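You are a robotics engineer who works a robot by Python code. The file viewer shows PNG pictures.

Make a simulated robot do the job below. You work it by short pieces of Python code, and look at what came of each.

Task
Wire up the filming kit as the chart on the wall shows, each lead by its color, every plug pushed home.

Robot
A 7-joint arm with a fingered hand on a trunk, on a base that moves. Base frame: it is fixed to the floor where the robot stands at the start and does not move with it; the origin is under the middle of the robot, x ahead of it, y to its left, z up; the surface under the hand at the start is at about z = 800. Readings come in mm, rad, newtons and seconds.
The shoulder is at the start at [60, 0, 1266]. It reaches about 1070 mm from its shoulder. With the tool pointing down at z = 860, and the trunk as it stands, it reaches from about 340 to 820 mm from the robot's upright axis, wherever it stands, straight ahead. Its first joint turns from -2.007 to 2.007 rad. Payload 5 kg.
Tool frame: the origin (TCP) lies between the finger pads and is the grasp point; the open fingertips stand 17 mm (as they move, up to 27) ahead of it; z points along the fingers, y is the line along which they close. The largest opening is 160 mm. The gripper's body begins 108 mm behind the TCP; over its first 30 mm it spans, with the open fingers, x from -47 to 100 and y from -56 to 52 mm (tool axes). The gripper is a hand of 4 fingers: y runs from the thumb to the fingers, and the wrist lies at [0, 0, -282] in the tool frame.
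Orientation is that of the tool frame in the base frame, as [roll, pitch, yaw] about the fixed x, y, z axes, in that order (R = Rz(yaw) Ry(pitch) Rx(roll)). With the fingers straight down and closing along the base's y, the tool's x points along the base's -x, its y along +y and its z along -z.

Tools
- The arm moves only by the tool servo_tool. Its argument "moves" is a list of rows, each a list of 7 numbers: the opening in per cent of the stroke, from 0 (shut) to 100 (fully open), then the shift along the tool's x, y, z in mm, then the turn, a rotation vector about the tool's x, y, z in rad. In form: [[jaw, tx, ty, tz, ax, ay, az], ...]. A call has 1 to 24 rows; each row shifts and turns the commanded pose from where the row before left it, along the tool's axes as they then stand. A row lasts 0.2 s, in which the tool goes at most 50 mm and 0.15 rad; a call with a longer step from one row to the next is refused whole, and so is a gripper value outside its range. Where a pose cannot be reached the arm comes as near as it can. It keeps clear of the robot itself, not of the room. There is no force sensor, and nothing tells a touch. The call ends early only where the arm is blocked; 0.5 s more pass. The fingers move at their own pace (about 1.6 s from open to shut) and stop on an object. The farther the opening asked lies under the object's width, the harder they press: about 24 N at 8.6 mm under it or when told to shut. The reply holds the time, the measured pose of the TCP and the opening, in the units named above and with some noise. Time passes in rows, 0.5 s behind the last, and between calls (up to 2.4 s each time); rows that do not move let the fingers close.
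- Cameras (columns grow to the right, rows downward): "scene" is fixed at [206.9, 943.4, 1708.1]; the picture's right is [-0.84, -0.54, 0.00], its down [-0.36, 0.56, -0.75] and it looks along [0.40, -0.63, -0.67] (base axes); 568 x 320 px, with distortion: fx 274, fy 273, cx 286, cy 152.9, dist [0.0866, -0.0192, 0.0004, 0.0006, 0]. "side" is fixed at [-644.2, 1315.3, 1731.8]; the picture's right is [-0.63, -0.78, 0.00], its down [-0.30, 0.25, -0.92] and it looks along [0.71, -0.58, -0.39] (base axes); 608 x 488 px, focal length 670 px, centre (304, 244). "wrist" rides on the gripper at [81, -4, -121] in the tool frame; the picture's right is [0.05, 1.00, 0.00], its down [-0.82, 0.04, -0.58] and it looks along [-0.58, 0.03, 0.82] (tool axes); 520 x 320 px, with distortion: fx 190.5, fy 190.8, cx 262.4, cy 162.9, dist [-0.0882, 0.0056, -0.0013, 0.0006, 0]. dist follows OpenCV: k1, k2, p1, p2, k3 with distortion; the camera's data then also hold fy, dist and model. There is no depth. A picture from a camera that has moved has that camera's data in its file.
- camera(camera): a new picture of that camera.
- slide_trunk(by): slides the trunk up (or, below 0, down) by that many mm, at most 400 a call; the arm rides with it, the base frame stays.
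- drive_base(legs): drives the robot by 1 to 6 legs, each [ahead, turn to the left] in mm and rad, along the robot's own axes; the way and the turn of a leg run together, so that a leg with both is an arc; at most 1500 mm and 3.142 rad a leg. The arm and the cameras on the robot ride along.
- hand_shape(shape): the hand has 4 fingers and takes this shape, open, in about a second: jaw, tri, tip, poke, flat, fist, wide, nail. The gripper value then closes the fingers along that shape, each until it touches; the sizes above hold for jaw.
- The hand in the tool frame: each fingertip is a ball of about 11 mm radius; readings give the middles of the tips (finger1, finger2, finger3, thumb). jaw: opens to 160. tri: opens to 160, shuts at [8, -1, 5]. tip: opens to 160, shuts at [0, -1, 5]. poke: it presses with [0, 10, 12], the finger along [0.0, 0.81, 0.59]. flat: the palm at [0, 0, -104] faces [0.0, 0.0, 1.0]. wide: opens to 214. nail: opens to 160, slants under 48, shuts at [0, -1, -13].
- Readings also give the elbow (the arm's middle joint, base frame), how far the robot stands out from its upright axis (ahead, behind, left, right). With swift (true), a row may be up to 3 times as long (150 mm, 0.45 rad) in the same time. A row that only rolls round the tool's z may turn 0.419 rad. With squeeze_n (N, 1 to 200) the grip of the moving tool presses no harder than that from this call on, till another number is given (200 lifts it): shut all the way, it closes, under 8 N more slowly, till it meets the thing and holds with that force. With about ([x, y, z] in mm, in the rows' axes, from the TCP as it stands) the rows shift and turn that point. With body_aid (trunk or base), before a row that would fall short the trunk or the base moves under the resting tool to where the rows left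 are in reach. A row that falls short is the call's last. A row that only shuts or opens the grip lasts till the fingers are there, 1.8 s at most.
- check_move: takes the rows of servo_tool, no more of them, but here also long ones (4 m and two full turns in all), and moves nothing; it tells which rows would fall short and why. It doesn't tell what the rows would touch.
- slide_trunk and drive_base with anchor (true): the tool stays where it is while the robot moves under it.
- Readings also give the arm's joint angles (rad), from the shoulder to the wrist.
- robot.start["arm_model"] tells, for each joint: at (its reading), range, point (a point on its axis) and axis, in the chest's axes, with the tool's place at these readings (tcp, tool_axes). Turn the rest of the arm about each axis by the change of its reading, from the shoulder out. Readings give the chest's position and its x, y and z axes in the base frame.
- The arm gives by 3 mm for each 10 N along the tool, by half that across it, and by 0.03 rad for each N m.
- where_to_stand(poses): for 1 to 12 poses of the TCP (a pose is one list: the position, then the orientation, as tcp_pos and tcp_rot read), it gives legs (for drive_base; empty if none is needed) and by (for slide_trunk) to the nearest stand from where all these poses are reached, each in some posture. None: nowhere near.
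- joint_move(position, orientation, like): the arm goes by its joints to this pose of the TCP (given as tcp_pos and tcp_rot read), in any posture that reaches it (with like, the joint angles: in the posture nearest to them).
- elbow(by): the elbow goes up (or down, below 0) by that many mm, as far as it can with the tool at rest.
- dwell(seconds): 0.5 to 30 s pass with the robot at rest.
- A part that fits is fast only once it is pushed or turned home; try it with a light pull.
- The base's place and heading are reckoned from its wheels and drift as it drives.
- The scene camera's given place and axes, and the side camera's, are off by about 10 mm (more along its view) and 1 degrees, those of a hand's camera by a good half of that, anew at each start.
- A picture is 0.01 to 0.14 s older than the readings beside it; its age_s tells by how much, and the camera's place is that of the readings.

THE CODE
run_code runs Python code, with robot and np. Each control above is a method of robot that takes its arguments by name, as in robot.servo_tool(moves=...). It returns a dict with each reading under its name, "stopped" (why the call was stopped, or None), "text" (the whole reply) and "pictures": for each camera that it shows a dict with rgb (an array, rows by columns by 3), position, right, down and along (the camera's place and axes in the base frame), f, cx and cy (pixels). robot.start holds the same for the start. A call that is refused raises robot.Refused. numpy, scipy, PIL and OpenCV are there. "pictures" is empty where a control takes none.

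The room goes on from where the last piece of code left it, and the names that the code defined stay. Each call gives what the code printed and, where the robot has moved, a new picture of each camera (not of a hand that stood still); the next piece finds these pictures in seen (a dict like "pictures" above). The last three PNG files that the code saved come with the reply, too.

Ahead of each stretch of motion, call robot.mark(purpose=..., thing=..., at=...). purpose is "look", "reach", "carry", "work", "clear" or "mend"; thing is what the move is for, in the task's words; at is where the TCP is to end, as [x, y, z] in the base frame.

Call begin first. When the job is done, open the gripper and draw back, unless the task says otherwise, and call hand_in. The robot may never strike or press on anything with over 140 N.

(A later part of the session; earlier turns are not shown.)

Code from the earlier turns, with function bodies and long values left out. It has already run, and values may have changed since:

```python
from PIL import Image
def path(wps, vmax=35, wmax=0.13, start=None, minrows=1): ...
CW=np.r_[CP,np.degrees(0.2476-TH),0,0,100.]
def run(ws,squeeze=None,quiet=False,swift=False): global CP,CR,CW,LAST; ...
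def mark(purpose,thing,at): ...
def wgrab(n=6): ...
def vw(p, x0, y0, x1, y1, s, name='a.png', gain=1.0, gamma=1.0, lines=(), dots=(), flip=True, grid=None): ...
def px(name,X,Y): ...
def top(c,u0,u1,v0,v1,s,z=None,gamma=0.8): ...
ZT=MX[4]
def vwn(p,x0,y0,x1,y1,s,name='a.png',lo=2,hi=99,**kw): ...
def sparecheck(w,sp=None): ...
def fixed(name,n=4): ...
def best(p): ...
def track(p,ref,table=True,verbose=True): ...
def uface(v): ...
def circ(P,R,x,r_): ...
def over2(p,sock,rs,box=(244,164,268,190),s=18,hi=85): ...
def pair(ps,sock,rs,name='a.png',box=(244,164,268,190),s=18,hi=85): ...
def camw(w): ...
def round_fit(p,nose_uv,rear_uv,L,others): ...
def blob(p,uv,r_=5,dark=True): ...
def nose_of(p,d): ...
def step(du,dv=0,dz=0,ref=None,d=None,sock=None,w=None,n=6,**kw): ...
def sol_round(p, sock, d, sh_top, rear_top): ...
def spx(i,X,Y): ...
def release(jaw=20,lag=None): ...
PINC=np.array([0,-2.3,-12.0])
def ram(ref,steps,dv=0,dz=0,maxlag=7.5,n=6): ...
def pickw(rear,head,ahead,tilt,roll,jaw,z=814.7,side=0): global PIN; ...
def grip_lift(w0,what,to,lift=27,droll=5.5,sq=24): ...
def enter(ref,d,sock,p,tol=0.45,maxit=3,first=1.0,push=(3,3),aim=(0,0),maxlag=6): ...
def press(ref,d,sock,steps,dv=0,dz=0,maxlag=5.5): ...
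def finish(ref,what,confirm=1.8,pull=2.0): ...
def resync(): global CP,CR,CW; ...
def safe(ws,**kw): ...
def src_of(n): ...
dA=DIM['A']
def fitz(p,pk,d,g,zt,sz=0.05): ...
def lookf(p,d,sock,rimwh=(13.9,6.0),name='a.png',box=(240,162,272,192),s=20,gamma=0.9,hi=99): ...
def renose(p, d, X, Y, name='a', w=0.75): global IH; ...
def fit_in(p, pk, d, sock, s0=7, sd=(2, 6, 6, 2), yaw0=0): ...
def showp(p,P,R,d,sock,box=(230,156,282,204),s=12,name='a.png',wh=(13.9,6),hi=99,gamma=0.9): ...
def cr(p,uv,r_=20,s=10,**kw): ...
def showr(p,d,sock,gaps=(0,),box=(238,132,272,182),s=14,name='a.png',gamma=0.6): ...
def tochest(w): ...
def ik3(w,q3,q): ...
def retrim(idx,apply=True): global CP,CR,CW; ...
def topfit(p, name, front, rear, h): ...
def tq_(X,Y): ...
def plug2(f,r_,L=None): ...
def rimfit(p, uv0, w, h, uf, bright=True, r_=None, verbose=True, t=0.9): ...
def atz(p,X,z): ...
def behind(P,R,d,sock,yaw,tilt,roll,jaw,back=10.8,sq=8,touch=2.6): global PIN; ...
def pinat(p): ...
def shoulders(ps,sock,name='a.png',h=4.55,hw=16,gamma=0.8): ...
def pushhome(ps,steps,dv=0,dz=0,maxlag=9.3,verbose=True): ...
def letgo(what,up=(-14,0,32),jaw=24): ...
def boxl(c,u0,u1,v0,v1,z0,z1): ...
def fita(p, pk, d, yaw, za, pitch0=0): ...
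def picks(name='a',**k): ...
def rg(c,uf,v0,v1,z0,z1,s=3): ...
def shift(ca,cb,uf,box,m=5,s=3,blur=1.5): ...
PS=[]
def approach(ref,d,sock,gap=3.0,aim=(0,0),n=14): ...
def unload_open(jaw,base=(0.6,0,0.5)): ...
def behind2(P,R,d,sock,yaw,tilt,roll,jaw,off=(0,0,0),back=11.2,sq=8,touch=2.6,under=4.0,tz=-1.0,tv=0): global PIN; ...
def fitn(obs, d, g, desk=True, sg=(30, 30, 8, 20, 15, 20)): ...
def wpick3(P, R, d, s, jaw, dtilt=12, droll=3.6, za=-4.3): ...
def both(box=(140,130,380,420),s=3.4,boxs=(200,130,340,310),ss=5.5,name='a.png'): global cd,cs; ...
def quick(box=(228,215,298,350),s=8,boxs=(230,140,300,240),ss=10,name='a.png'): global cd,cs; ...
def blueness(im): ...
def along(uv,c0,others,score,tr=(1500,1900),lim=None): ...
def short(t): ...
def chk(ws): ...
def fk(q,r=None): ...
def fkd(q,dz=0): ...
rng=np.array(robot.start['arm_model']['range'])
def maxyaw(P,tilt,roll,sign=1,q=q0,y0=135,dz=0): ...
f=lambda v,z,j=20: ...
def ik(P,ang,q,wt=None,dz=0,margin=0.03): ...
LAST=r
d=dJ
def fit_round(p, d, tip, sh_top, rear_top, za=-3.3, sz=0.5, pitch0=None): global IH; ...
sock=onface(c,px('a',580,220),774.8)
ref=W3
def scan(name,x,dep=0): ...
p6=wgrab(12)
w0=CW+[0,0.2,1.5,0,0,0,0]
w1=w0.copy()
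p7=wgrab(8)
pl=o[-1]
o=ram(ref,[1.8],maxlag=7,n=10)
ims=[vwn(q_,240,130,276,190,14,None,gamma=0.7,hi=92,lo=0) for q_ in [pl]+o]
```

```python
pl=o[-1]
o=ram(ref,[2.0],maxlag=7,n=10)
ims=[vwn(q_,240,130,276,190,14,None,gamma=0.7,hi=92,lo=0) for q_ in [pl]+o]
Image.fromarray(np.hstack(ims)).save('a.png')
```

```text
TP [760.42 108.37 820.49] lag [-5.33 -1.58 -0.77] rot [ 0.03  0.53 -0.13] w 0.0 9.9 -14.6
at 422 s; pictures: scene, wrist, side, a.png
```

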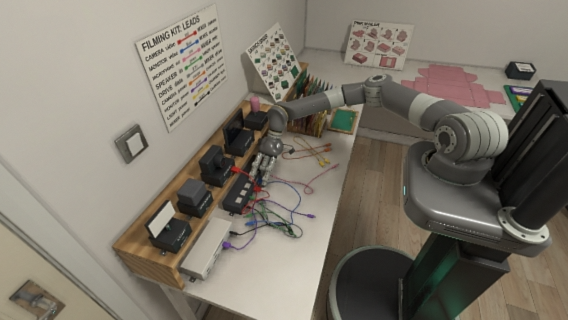

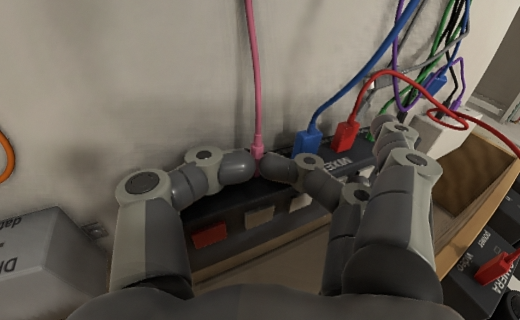

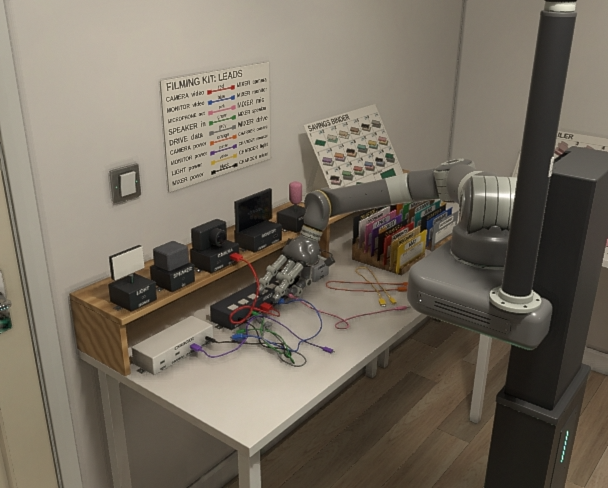

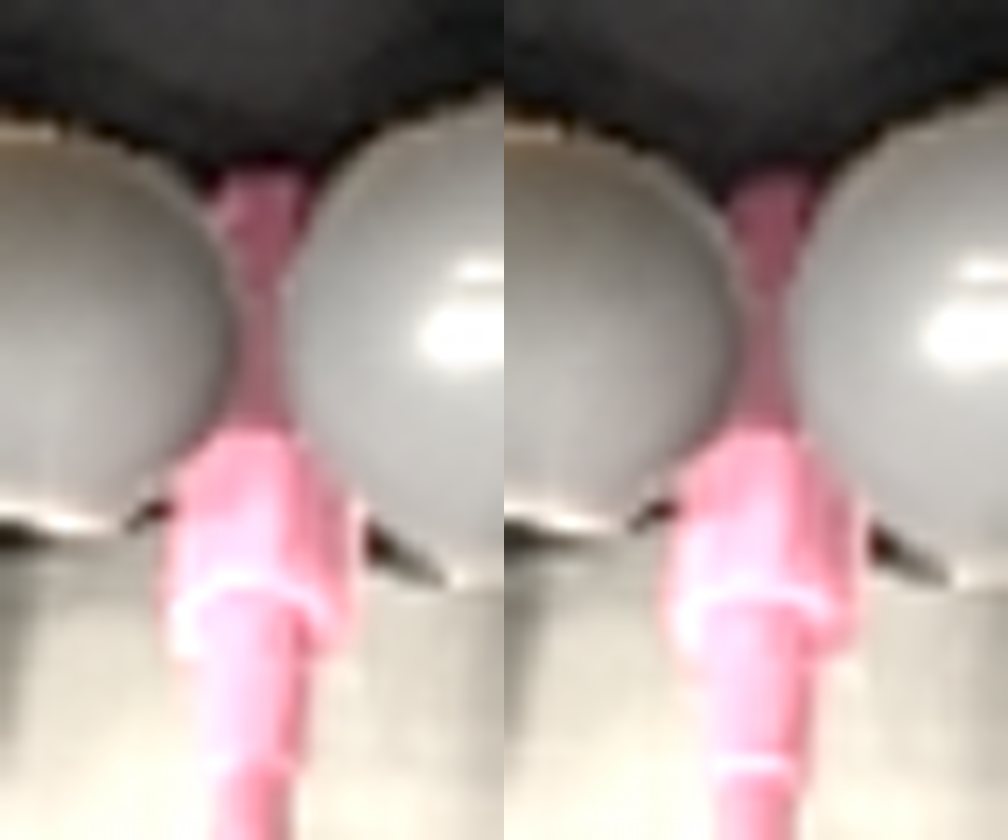

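```python
print(finish(ref,'pink plug',confirm=0,pull=2.6))
p8=wgrab(12); track(p8,ref); PS.append(p8)
shoulders([p6,p8],sock,h=4.8)
vwn(p8,232,130,284,190,14,'b.png',gamma=0.7,hi=92,lo=0)
```

```text
pull: moved [-0.61 -0.02  0.37] lag [ 2.59 -1.6  -0.4 ]
True
track [ 1.45 -1.58  0.4 ] [-0.1  -0.01  0.08] sd [0.1  0.18 0.12] n 10 6 res 0.12
at 424 s; pictures: scene, wrist, side, a.png, b.png
```

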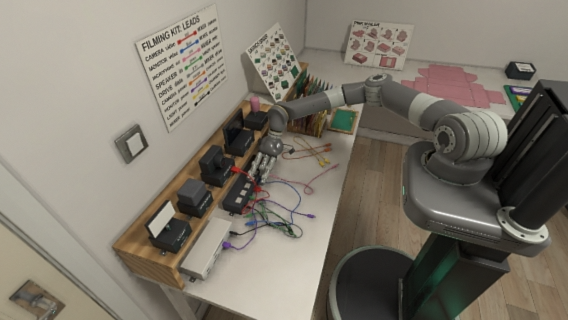

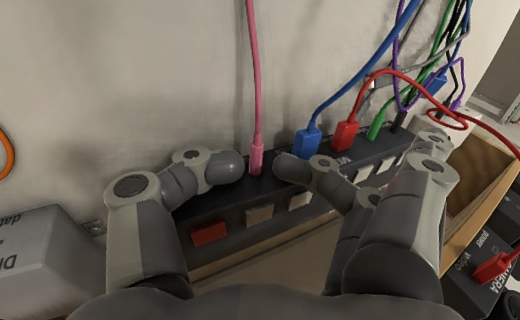

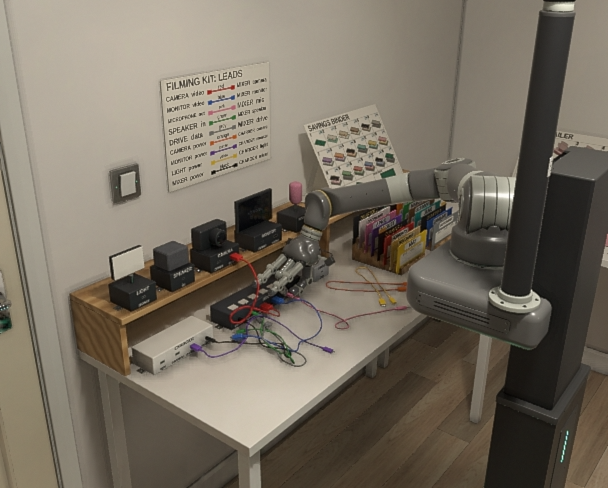

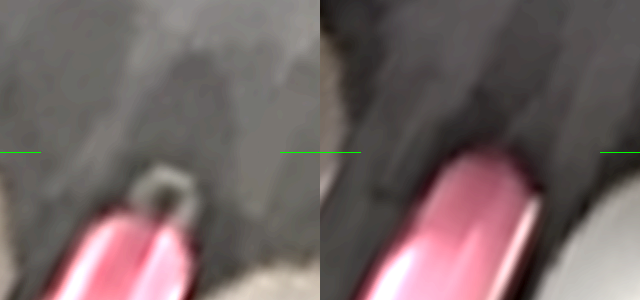

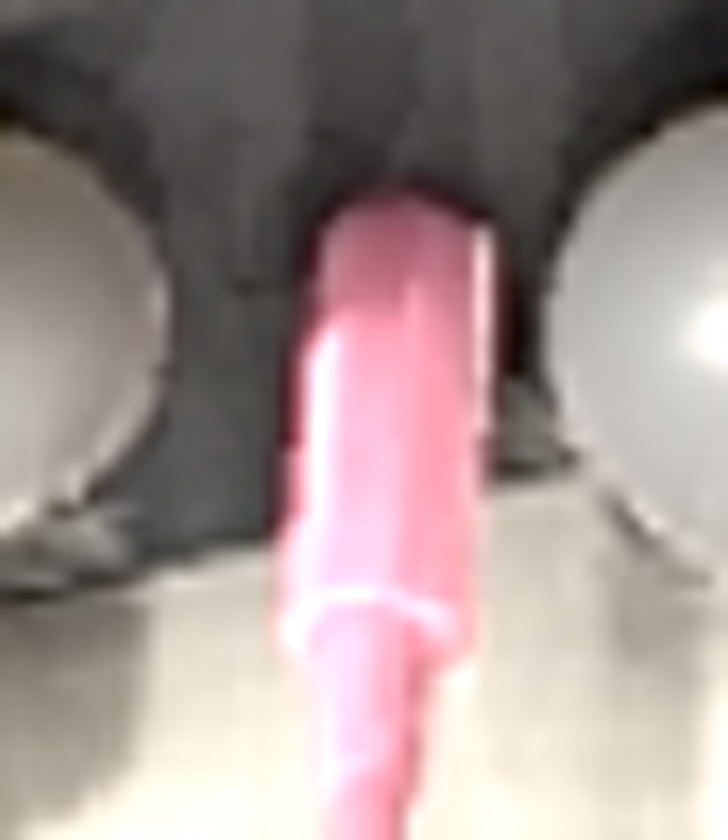

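```python
cs=fixed('scene',10); cd=fixed('side',10)
a=top(cs,420,800,-280,600,1.8); b=top(cd,420,800,-280,600,1.8)
Image.fromarray(np.vstack([a,b])).save('a.png')
vw(cd,170,230,440,400,6,'b.png',flip=False,gamma=0.8)
vw(p8,0,0,520,320,3,'c.png',gamma=0.8)
```

```text
at 424 s; pictures: a.png, b.png, c.png
```

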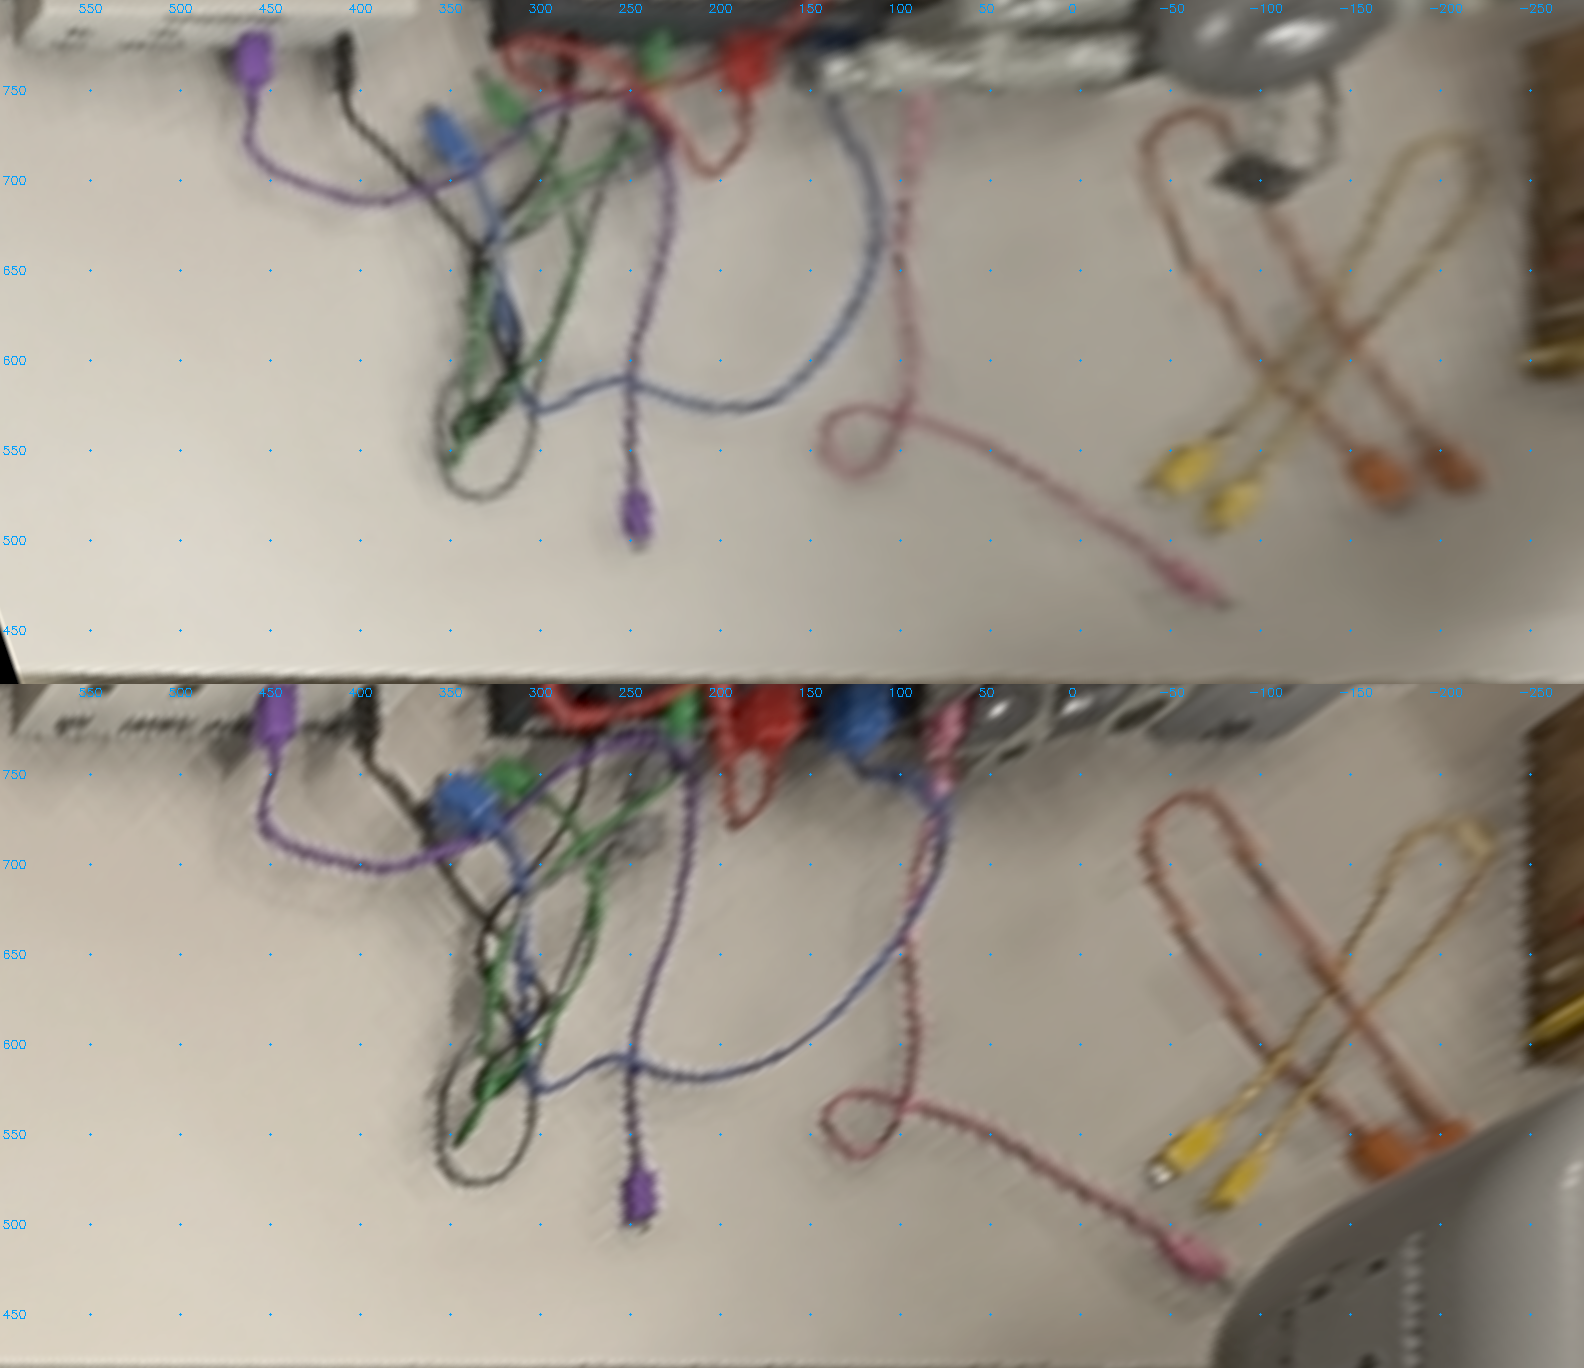

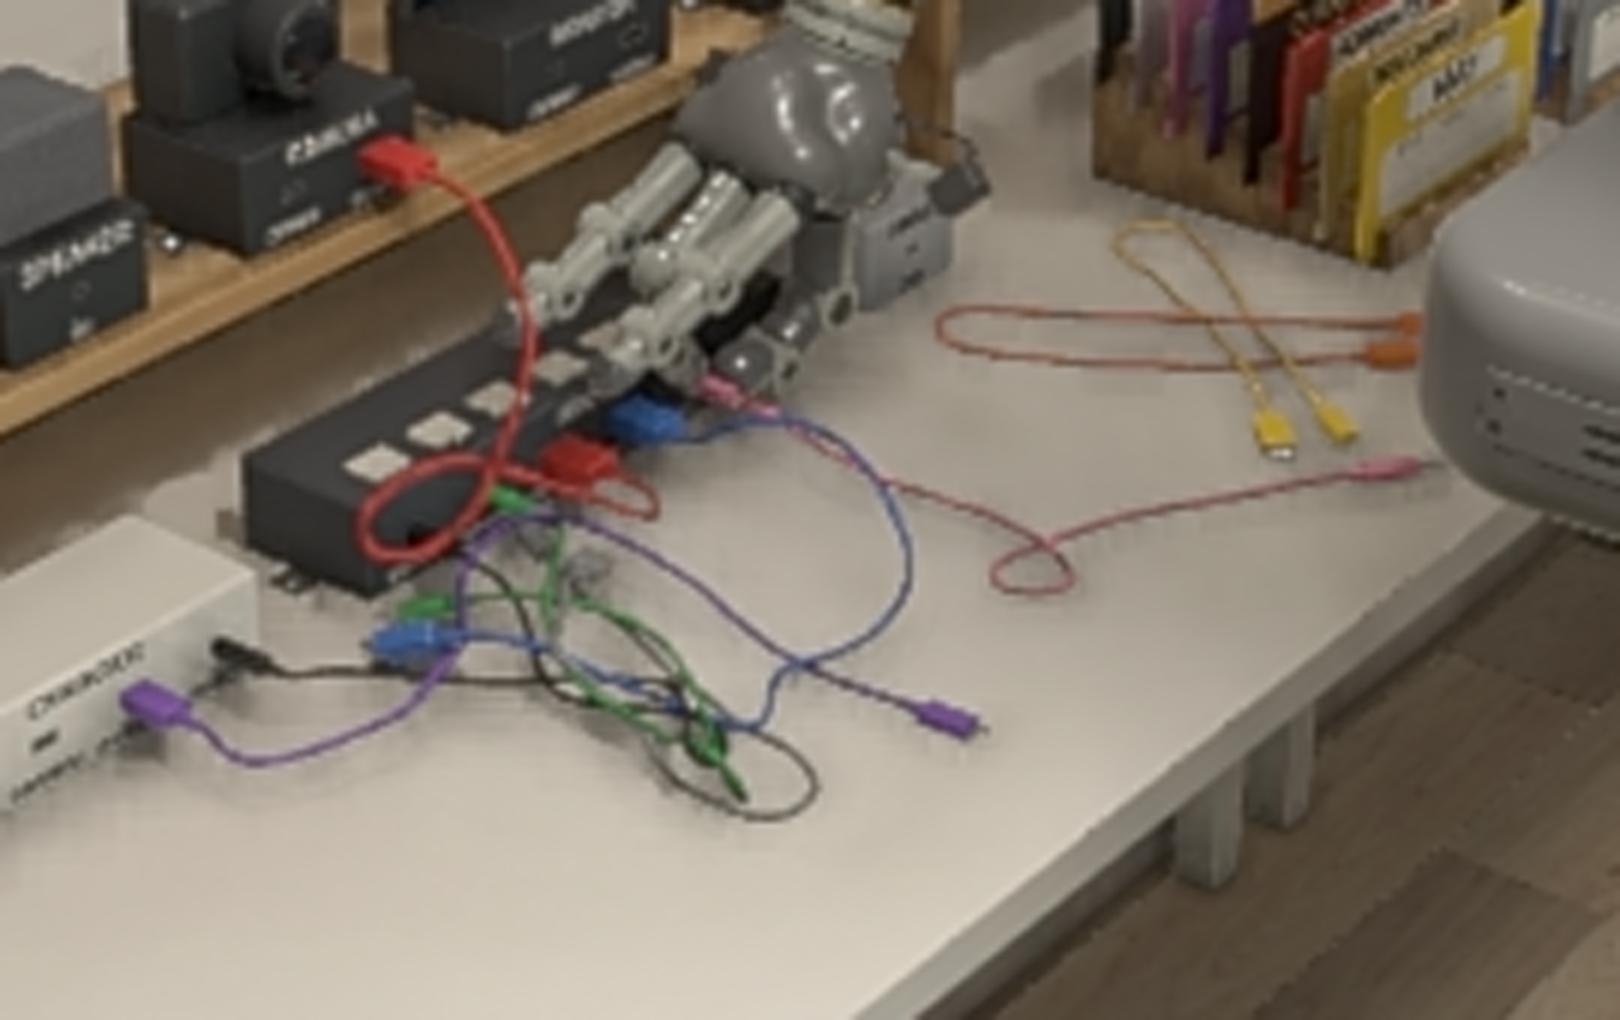

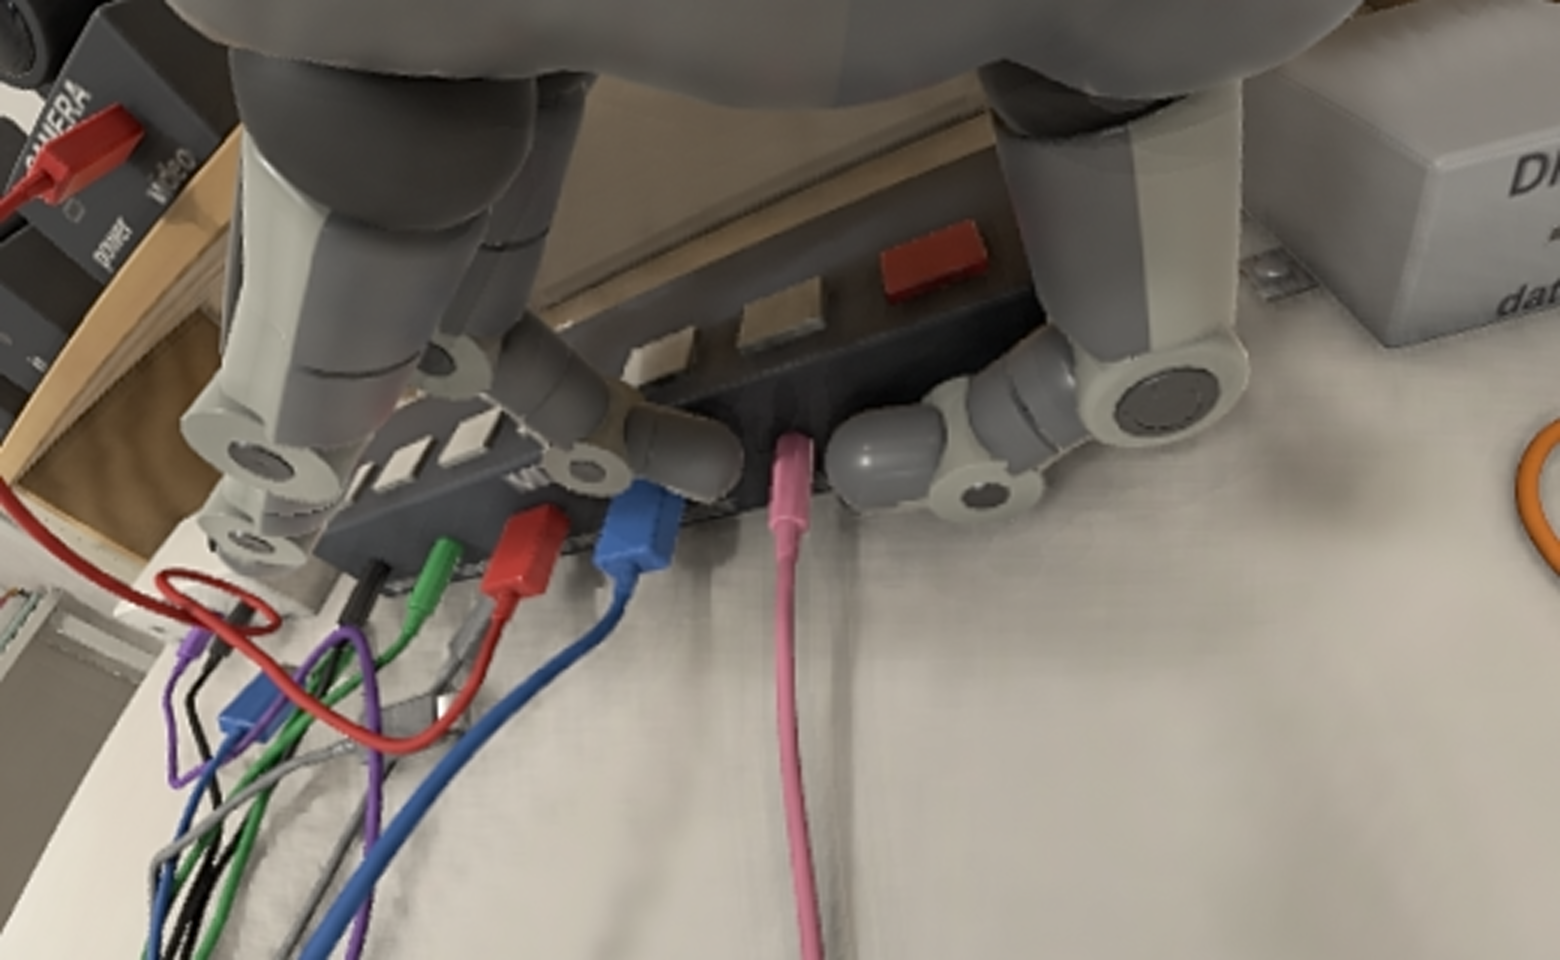

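```python
qn=np.array(LAST['joint angles']); print(qn, rng.T, LAST.get('elbow'))
for P_ in ([545,-65,812],[560,-75,880],[545,-170,812]):
    print(P_,maxyaw(np.array(P_,float),12,4,sign=-1,q=np.r_[qn[:6],qn[6]],y0=-100), maxyaw(np.array(P_,float),12,4,sign=1,q=qn,y0=30))
```

```text
[ 1.07   1.723  1.278  1.354 -1.525  1.22  -1.756] [[-1.955 -0.314 -2.566  0.035 -2.862 -2.862 -3.002]
 [ 1.955  2.705  2.566  2.566  2.862  2.862  3.002]] [384.6, -17.8, 1198.6]
[545, -65, 812] (np.float64(-305.6), array([ 1.75,  2.32,  1.69,  1.84, -2.86,  2.22,  3.  ]), True) (np.float64(71.9), array([ 1.49,  1.42,  1.  ,  1.79, -1.57,  1.1 , -3.  ]), True)
[560, -75, 880] (np.float64(-307.7), array([ 1.66,  2.25,  1.82,  1.86, -2.86,  2.36,  3.  ]), True) (np.float64(68.6), array([ 1.54,  1.38,  1.14,  1.81, -1.57,  1.25, -3.  ]), True)
[545, -170, 812] (np.float64(-318.4), array([ 1.72,  2.3 ,  1.85,  1.63, -2.86,  2.18,  3.  ]), True) (np.float64(55.0), array([ 1.59,  1.5 ,  1.06,  1.58, -1.57,  1.19, -3.  ]), True)
at 424 s; pictures: none, as the robot has not moved
```

```python
PIN=PINC.copy()
h0=CW.copy(); j=26/1.6
wa=np.r_[h0[:3]+[-14,-6,26],h0[3],8,24,h0[6]]
wb=np.r_[690,70,905,-18,10,14,j]
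wc=np.r_[615,0,915,-105,12,6,j]
hov=np.r_[560,-80,868,-228,12,3.6,j]
ws1=path([wa],vmax=16); 
ws2=path([wa,wb,wc,hov],vmax=42,wmax=0.24)
print(len(ws2)); 
print(short(chk(path([wa,wb,wc,hov],vmax=42,wmax=0.24))))
print(np.array(ws2).round(0))
```

```text
20
ok
[[ 750.  106.  839.    1.    7.   25.   12.]
 [ 728.   95.  870.   -2.    9.   21.   13.]
 [ 703.   79.  897.  -11.   10.   16.   16.]
 [ 681.   63.  907.  -24.   10.   13.   16.]
 [ 665.   50.  910.  -37.   11.   11.   16.]
 [ 652.   39.  912.  -50.   11.    9.   16.]
 [ 642.   29.  913.  -63.   12.    8.   16.]
 [ 633.   20.  914.  -77.   12.    7.   16.]
 [ 624.   11.  915.  -90.   12.    7.   16.]
 [ 616.    2.  915. -103.   12.    6.   16.]
 [ 608.   -8.  915. -116.   12.    6.   16.]
 [ 601.  -17.  913. -129.   12.    5.   16.]
 [ 594.  -26.  910. -142.   12.    5.   16.]
 [ 587.  -35.  906. -156.   12.    5.   16.]
 [ 580.  -44.  901. -169.   12.    4.   16.]
 [ 575.  -52.  895. -182.   12.    4.   16.]
 [ 569.  -61.  888. -195.   12.    4.   16.]
 [ 565.  -69.  881. -208.   12.    4.   16.]
 [ 561.  -76.  872. -221.   12.    4.   16.]
 [ 560.  -80.  868. -228.   12.    4.   16.]]
at 424 s; pictures: scene, wrist, side
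```

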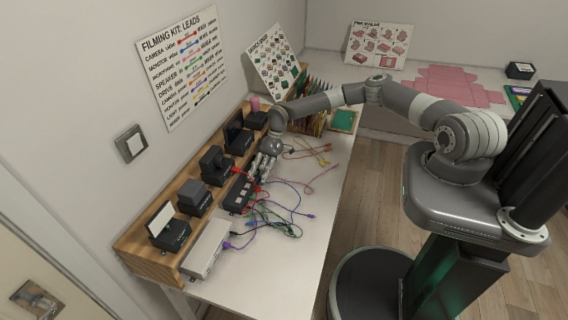

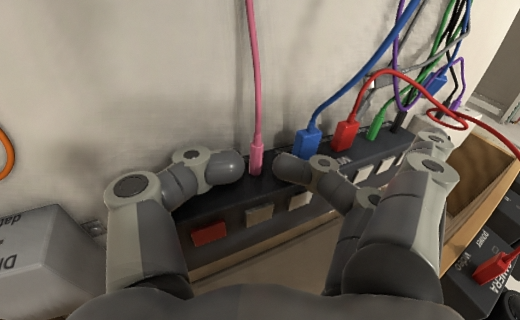

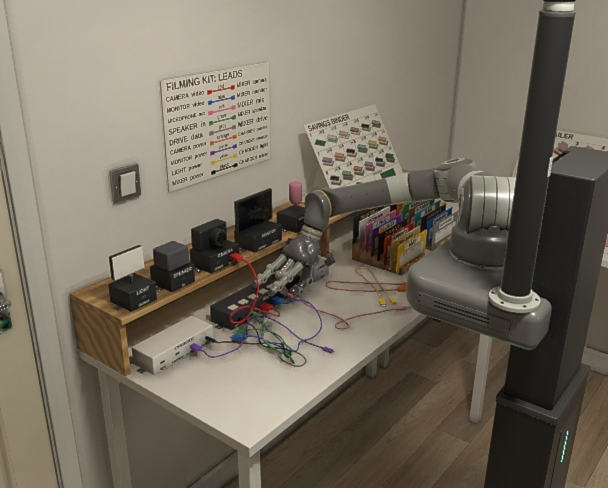

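```python
mark('reach','yellow lead, big plug',[545,-65,812])
r=run(ws2,swift=True,quiet=True); print(r['stopped'],r['joint angles'],r['elbow'])
K1=wgrab(8); c=best(K1); print(K1['tcp']-K1['CP'])
Image.fromarray(top(c,470,650,-230,10,6,z=ZT+5)).save('a.png')
vw(K1,0,0,520,320,2.5,'b.png',gamma=0.8)
```

```text
None [1.482, 1.742, 1.428, 1.684, -2.246, 1.96, 2.014] [262.0, -109.6, 1199.1]
[ 2.007 -0.238 -1.1  ]
at 429 s; pictures: scene, wrist, side, a.png, b.png
```

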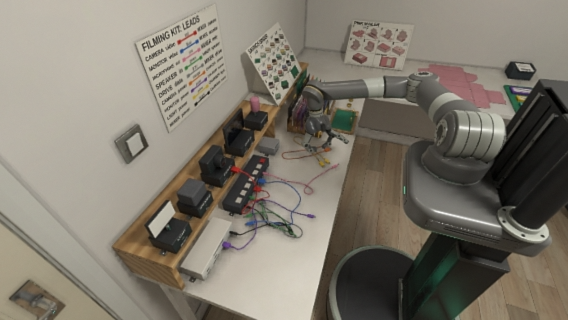

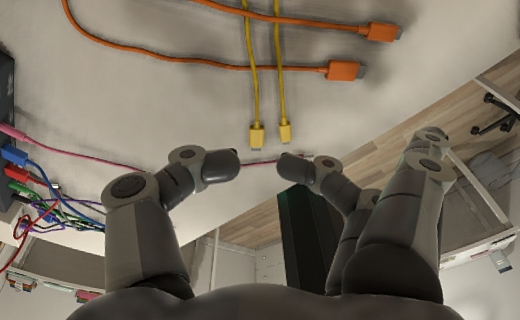

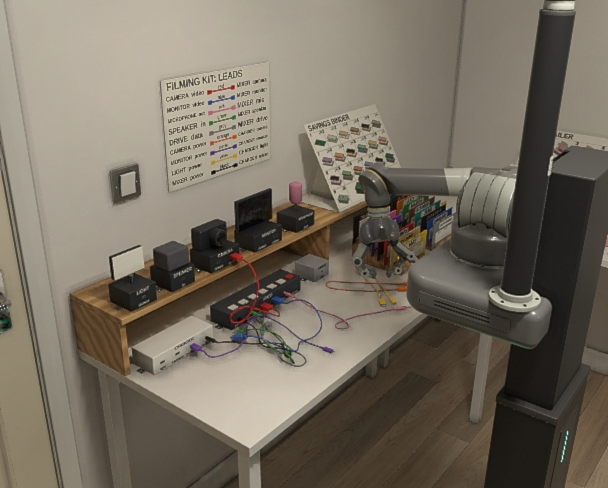

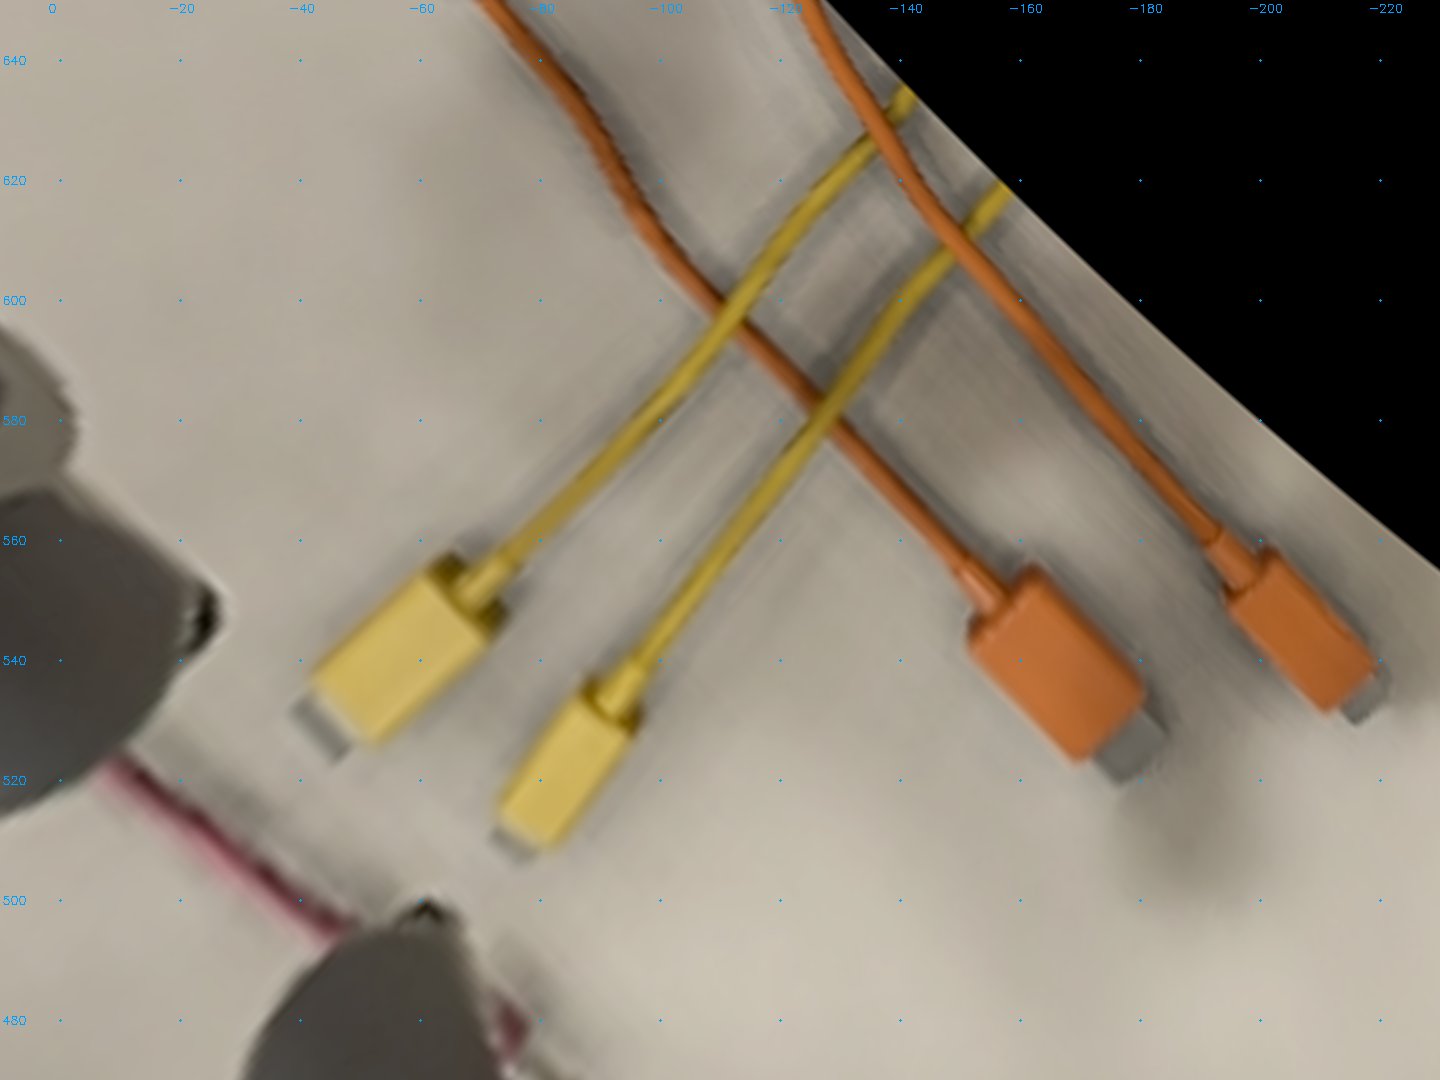

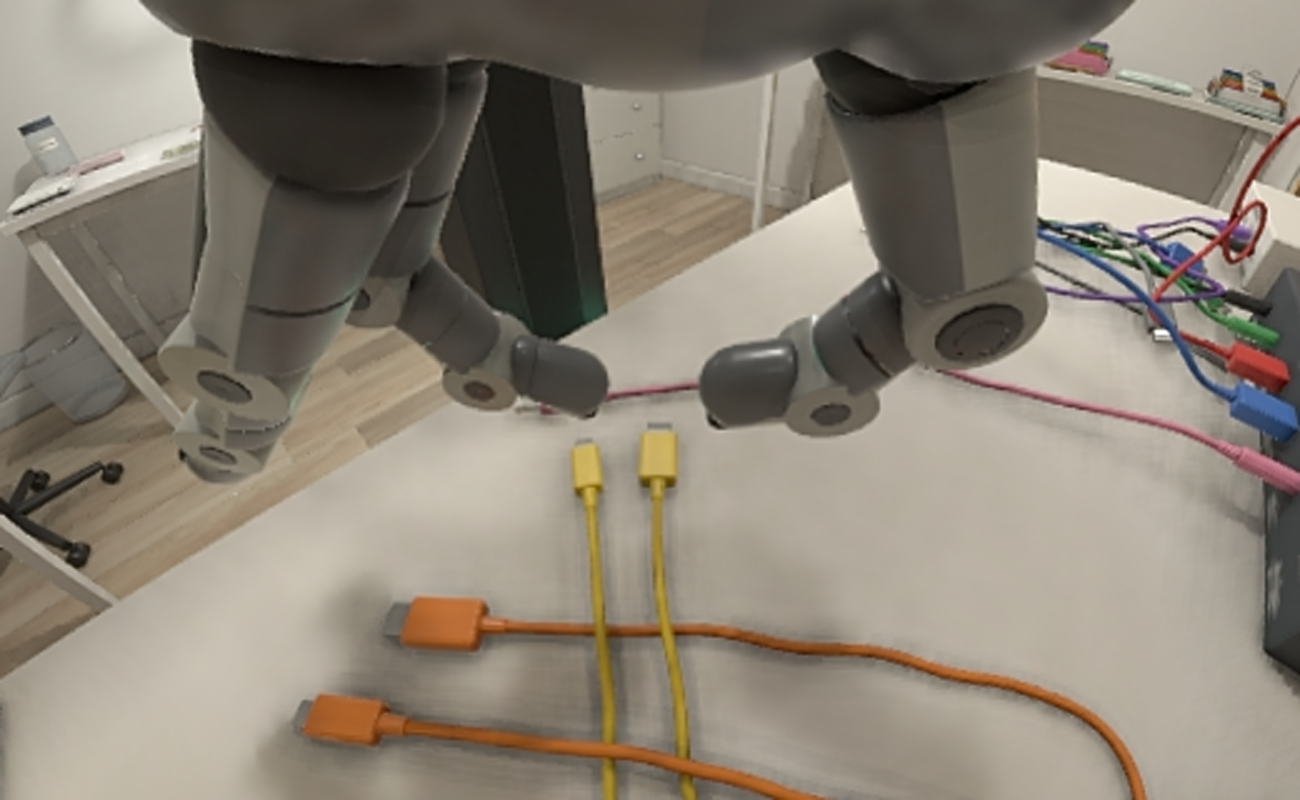

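```python
vwn(K1,242,112,272,156,22,'a.png',gamma=1.0)
```

```text
at 429 s; pictures: a.png
```

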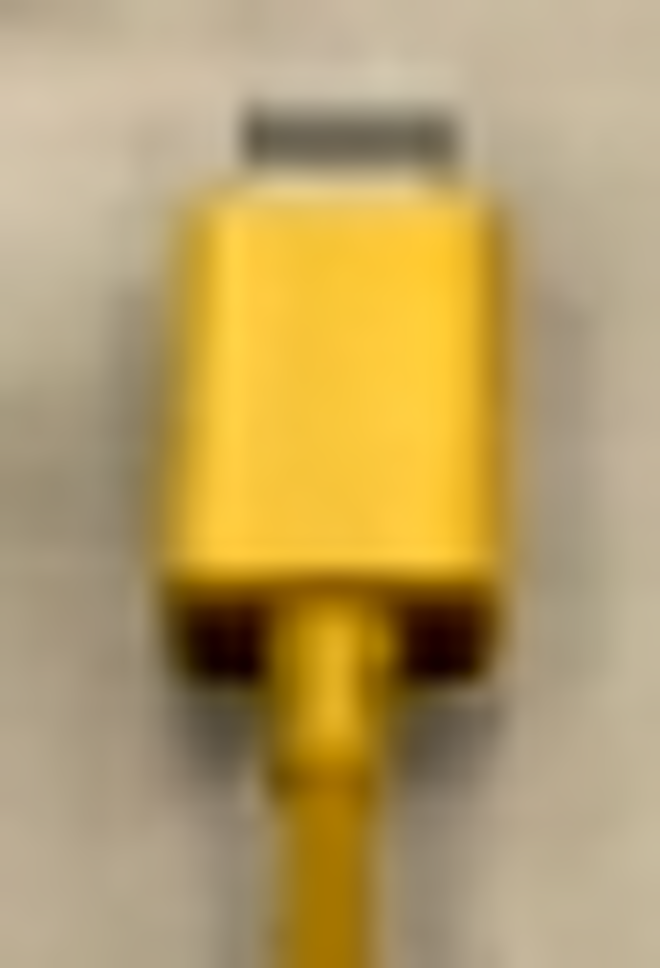

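```python
d=dA
pk=picks('a',flt=(178,188),frt=(510,188),rlt=(158,588),rrt=(505,588),rlb=(165,688),rrb=(498,688),tlt=(240,108),trt=(462,108))
P,R=fitn([(best(K1),pk,0.35)],d,np.array([533,-48,806.3,-226,0,0]),sg=(30,30,8,20,2,2))
wpk=wpick3(P,R,d,8,27); print(wpk.round(1), sparecheck(wpk))
w1=wpk+[0,0,15,0,0,0,0]
r=run(path([w1],vmax=18),quiet=True)
K2=wgrab(8); c2=track(K2,K1); print(K2['tcp']-K2['CP'])
showp(K2,P,R,d,sock,box=(228,115,292,175),s=11,gamma=1)
```

```text
shoulder [533.2 -48.5 807. ] ang [-227.9    1.3   -0.4] rear [550.7 -67.9 806.4] cost 3.5
[ 543.1  -62.8  802.5 -227.8   13.3    3.2   16.9] [array([ 435.7, -126.4,  831.3]), array([ 474.8, -168.5,  814.6])]
numpy/_core/fromnumeric.py:3860: RuntimeWarning: Mean of empty slice.
  return _methods._mean(a, axis=axis, dtype=dtype,
numpy/_core/_methods.py:144: RuntimeWarning: invalid value encountered in scalar divide
  ret = ret.dtype.type(ret / rcount)
track [ 1.58  0.08 -0.8 ] [ 0.12  0.1  -0.01] sd [0.25 0.14 0.37] n 0 20 res nan
[3.235 0.061 0.964]
at 430 s; pictures: scene, wrist, side, a.png
```

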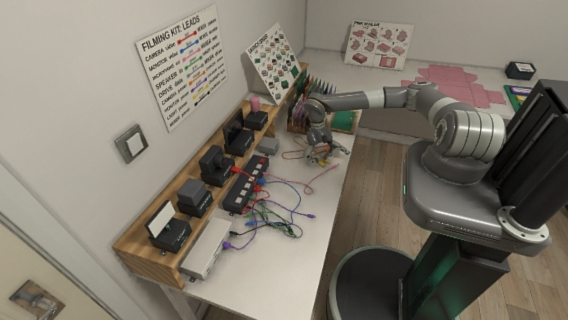

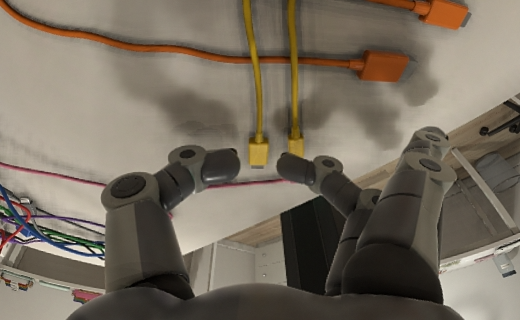

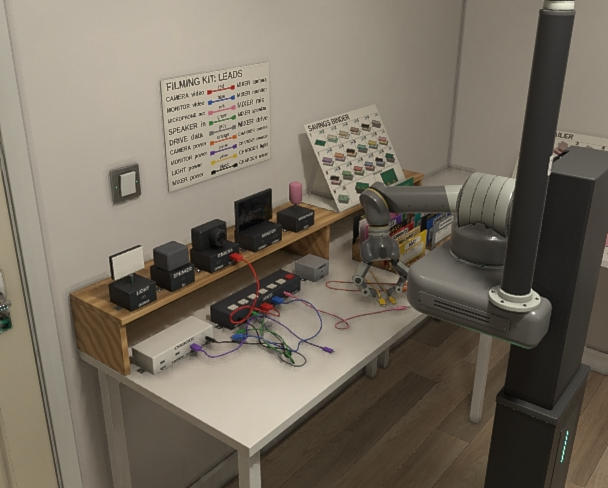

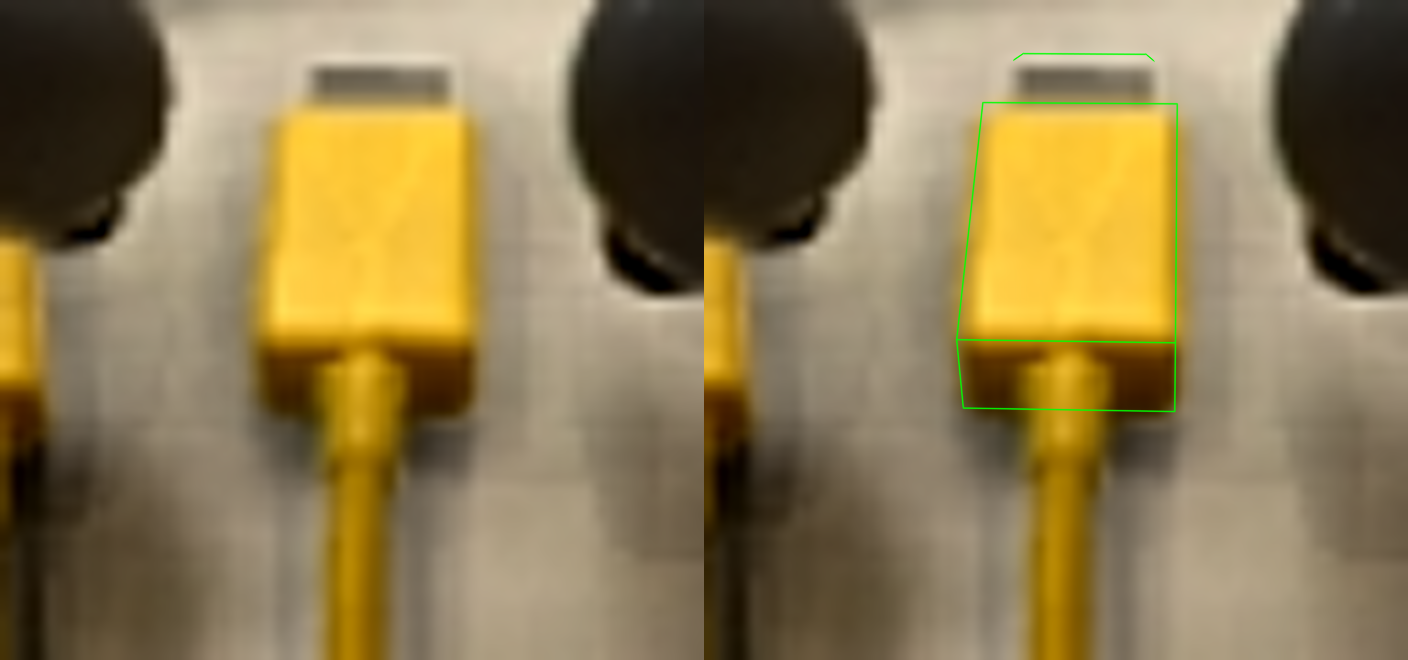

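```python
wpk=wpick3(P,R,d,8,21,dtilt=11,droll=8.5,za=-3.9)
wpk[:3]-= (K2['TP']-K2['CP']); wpk[:3]+=R[:,1]*-0.7
print(wpk.round(1))
wm=wpk+[0,0,7,0,0,0,0]
r=run([wm,wpk+[0,0,2,0,0,0,0],wpk],quiet=True)
K3=wgrab(8); c3=track(K3,K1); print(K3['tcp']-K3['CP'],K3['tips'])
showp(K3,P,R,d,sock,box=(222,120,302,185),s=9,gamma=1)
print(K3['TR'].T@(P-R[:,0]*(d[0]-8)-K3['TP']))
```

```text
[ 541.9  -62.7  803.9 -227.7   12.3    8.1   13.1]
track [ 1.03 -0.19  0.09] [ 0.01 -0.12  0.19] sd [0.31 0.15 0.44] n 0 16 res nan
[ 0.891 -0.524  2.482] [[ 29.6 122.2 -11.9]
 [  0.4  19.5 -12.3]
 [-30.5 125.9 -14.7]
 [  0.2 -23.3 -13.7]]
[ 0.37  -2.02  -3.053]
at 431 s; pictures: scene, wrist, side, a.png
```

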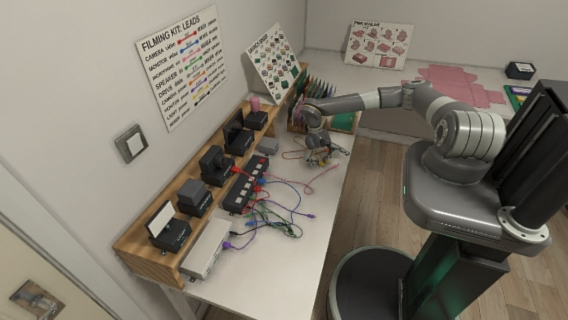

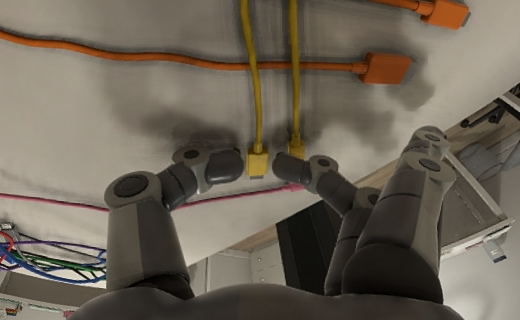

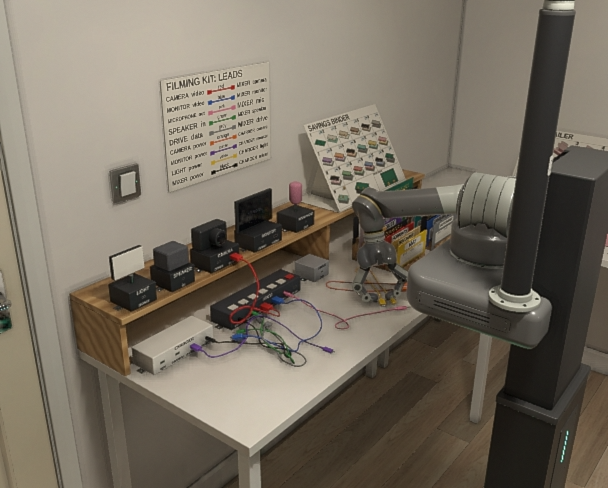

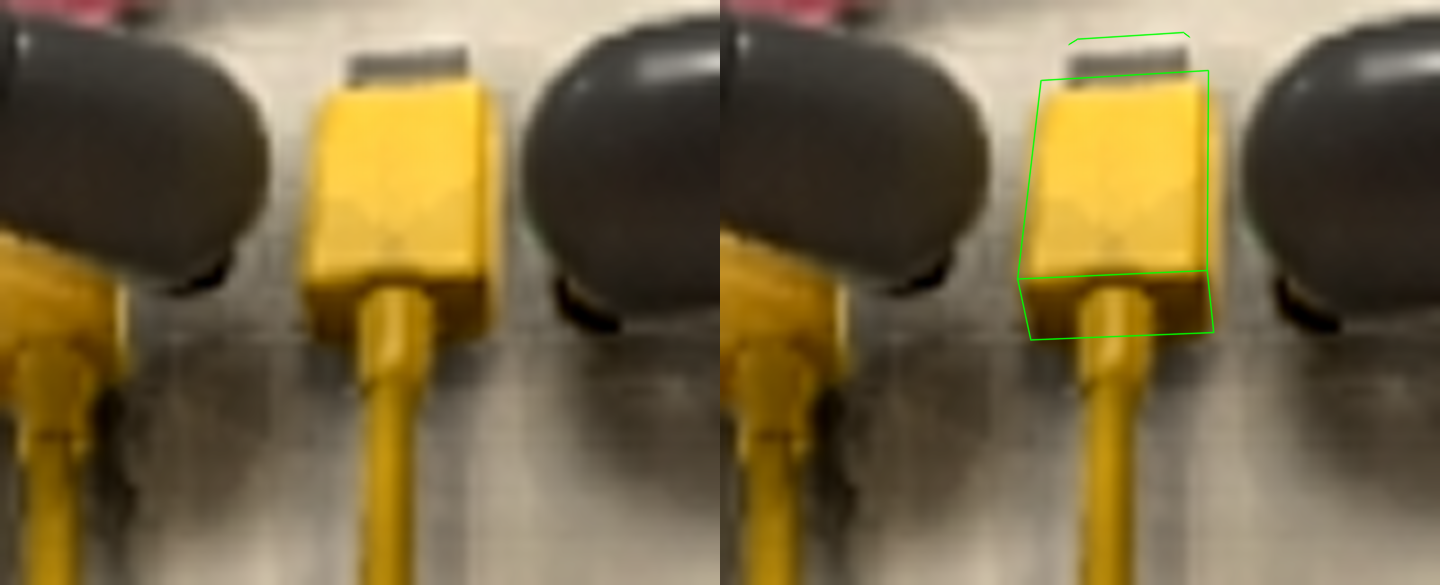

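```python
w0=CW+[0,0,-0.9,0,0,0,0]
run([w0],quiet=True)
r=grip_lift(w0,'yellow lead, big plug',[735,562,825],lift=27,droll=2,sq=7)
K4=wgrab(8); c4=best(K4); print(K4['tips'],r['gripper_width'])
vwn(K4,232,128,286,190,14,'a.png',gamma=0.9)
```

```text
t 433.2 cmd [ 541.9  -62.7  803.  -227.7   12.3    8.1    0. ] err [ 1.4 -0.3  0.9] [ 0.07 -0.1   0.2 ] w 9.5 q [ 1.46  1.81  1.32  1.68 -2.33  1.92  2.09] tips [0.4, 14.2, -11.7] [0.4, -19.3, -13.8]
t 434.5 cmd [ 541.9  -62.7  830.  -227.7   12.3   10.1    0. ] err [ 3.6 -1.4  0.9] [ 0.24 -0.02  0.1 ] w 8.3 q [ 1.44  1.76  1.34  1.7  -2.31  1.98  2.08] tips [0.3, 14.5, -10.3] [0.4, -19.3, -13.8]
[[ 30.1  95.3   4. ]
 [  0.3  14.5 -10.3]
 [-29.3  95.    5.7]
 [  0.4 -19.3 -13.8]] 8.3
at 435 s; pictures: scene, wrist, side, a.png
```

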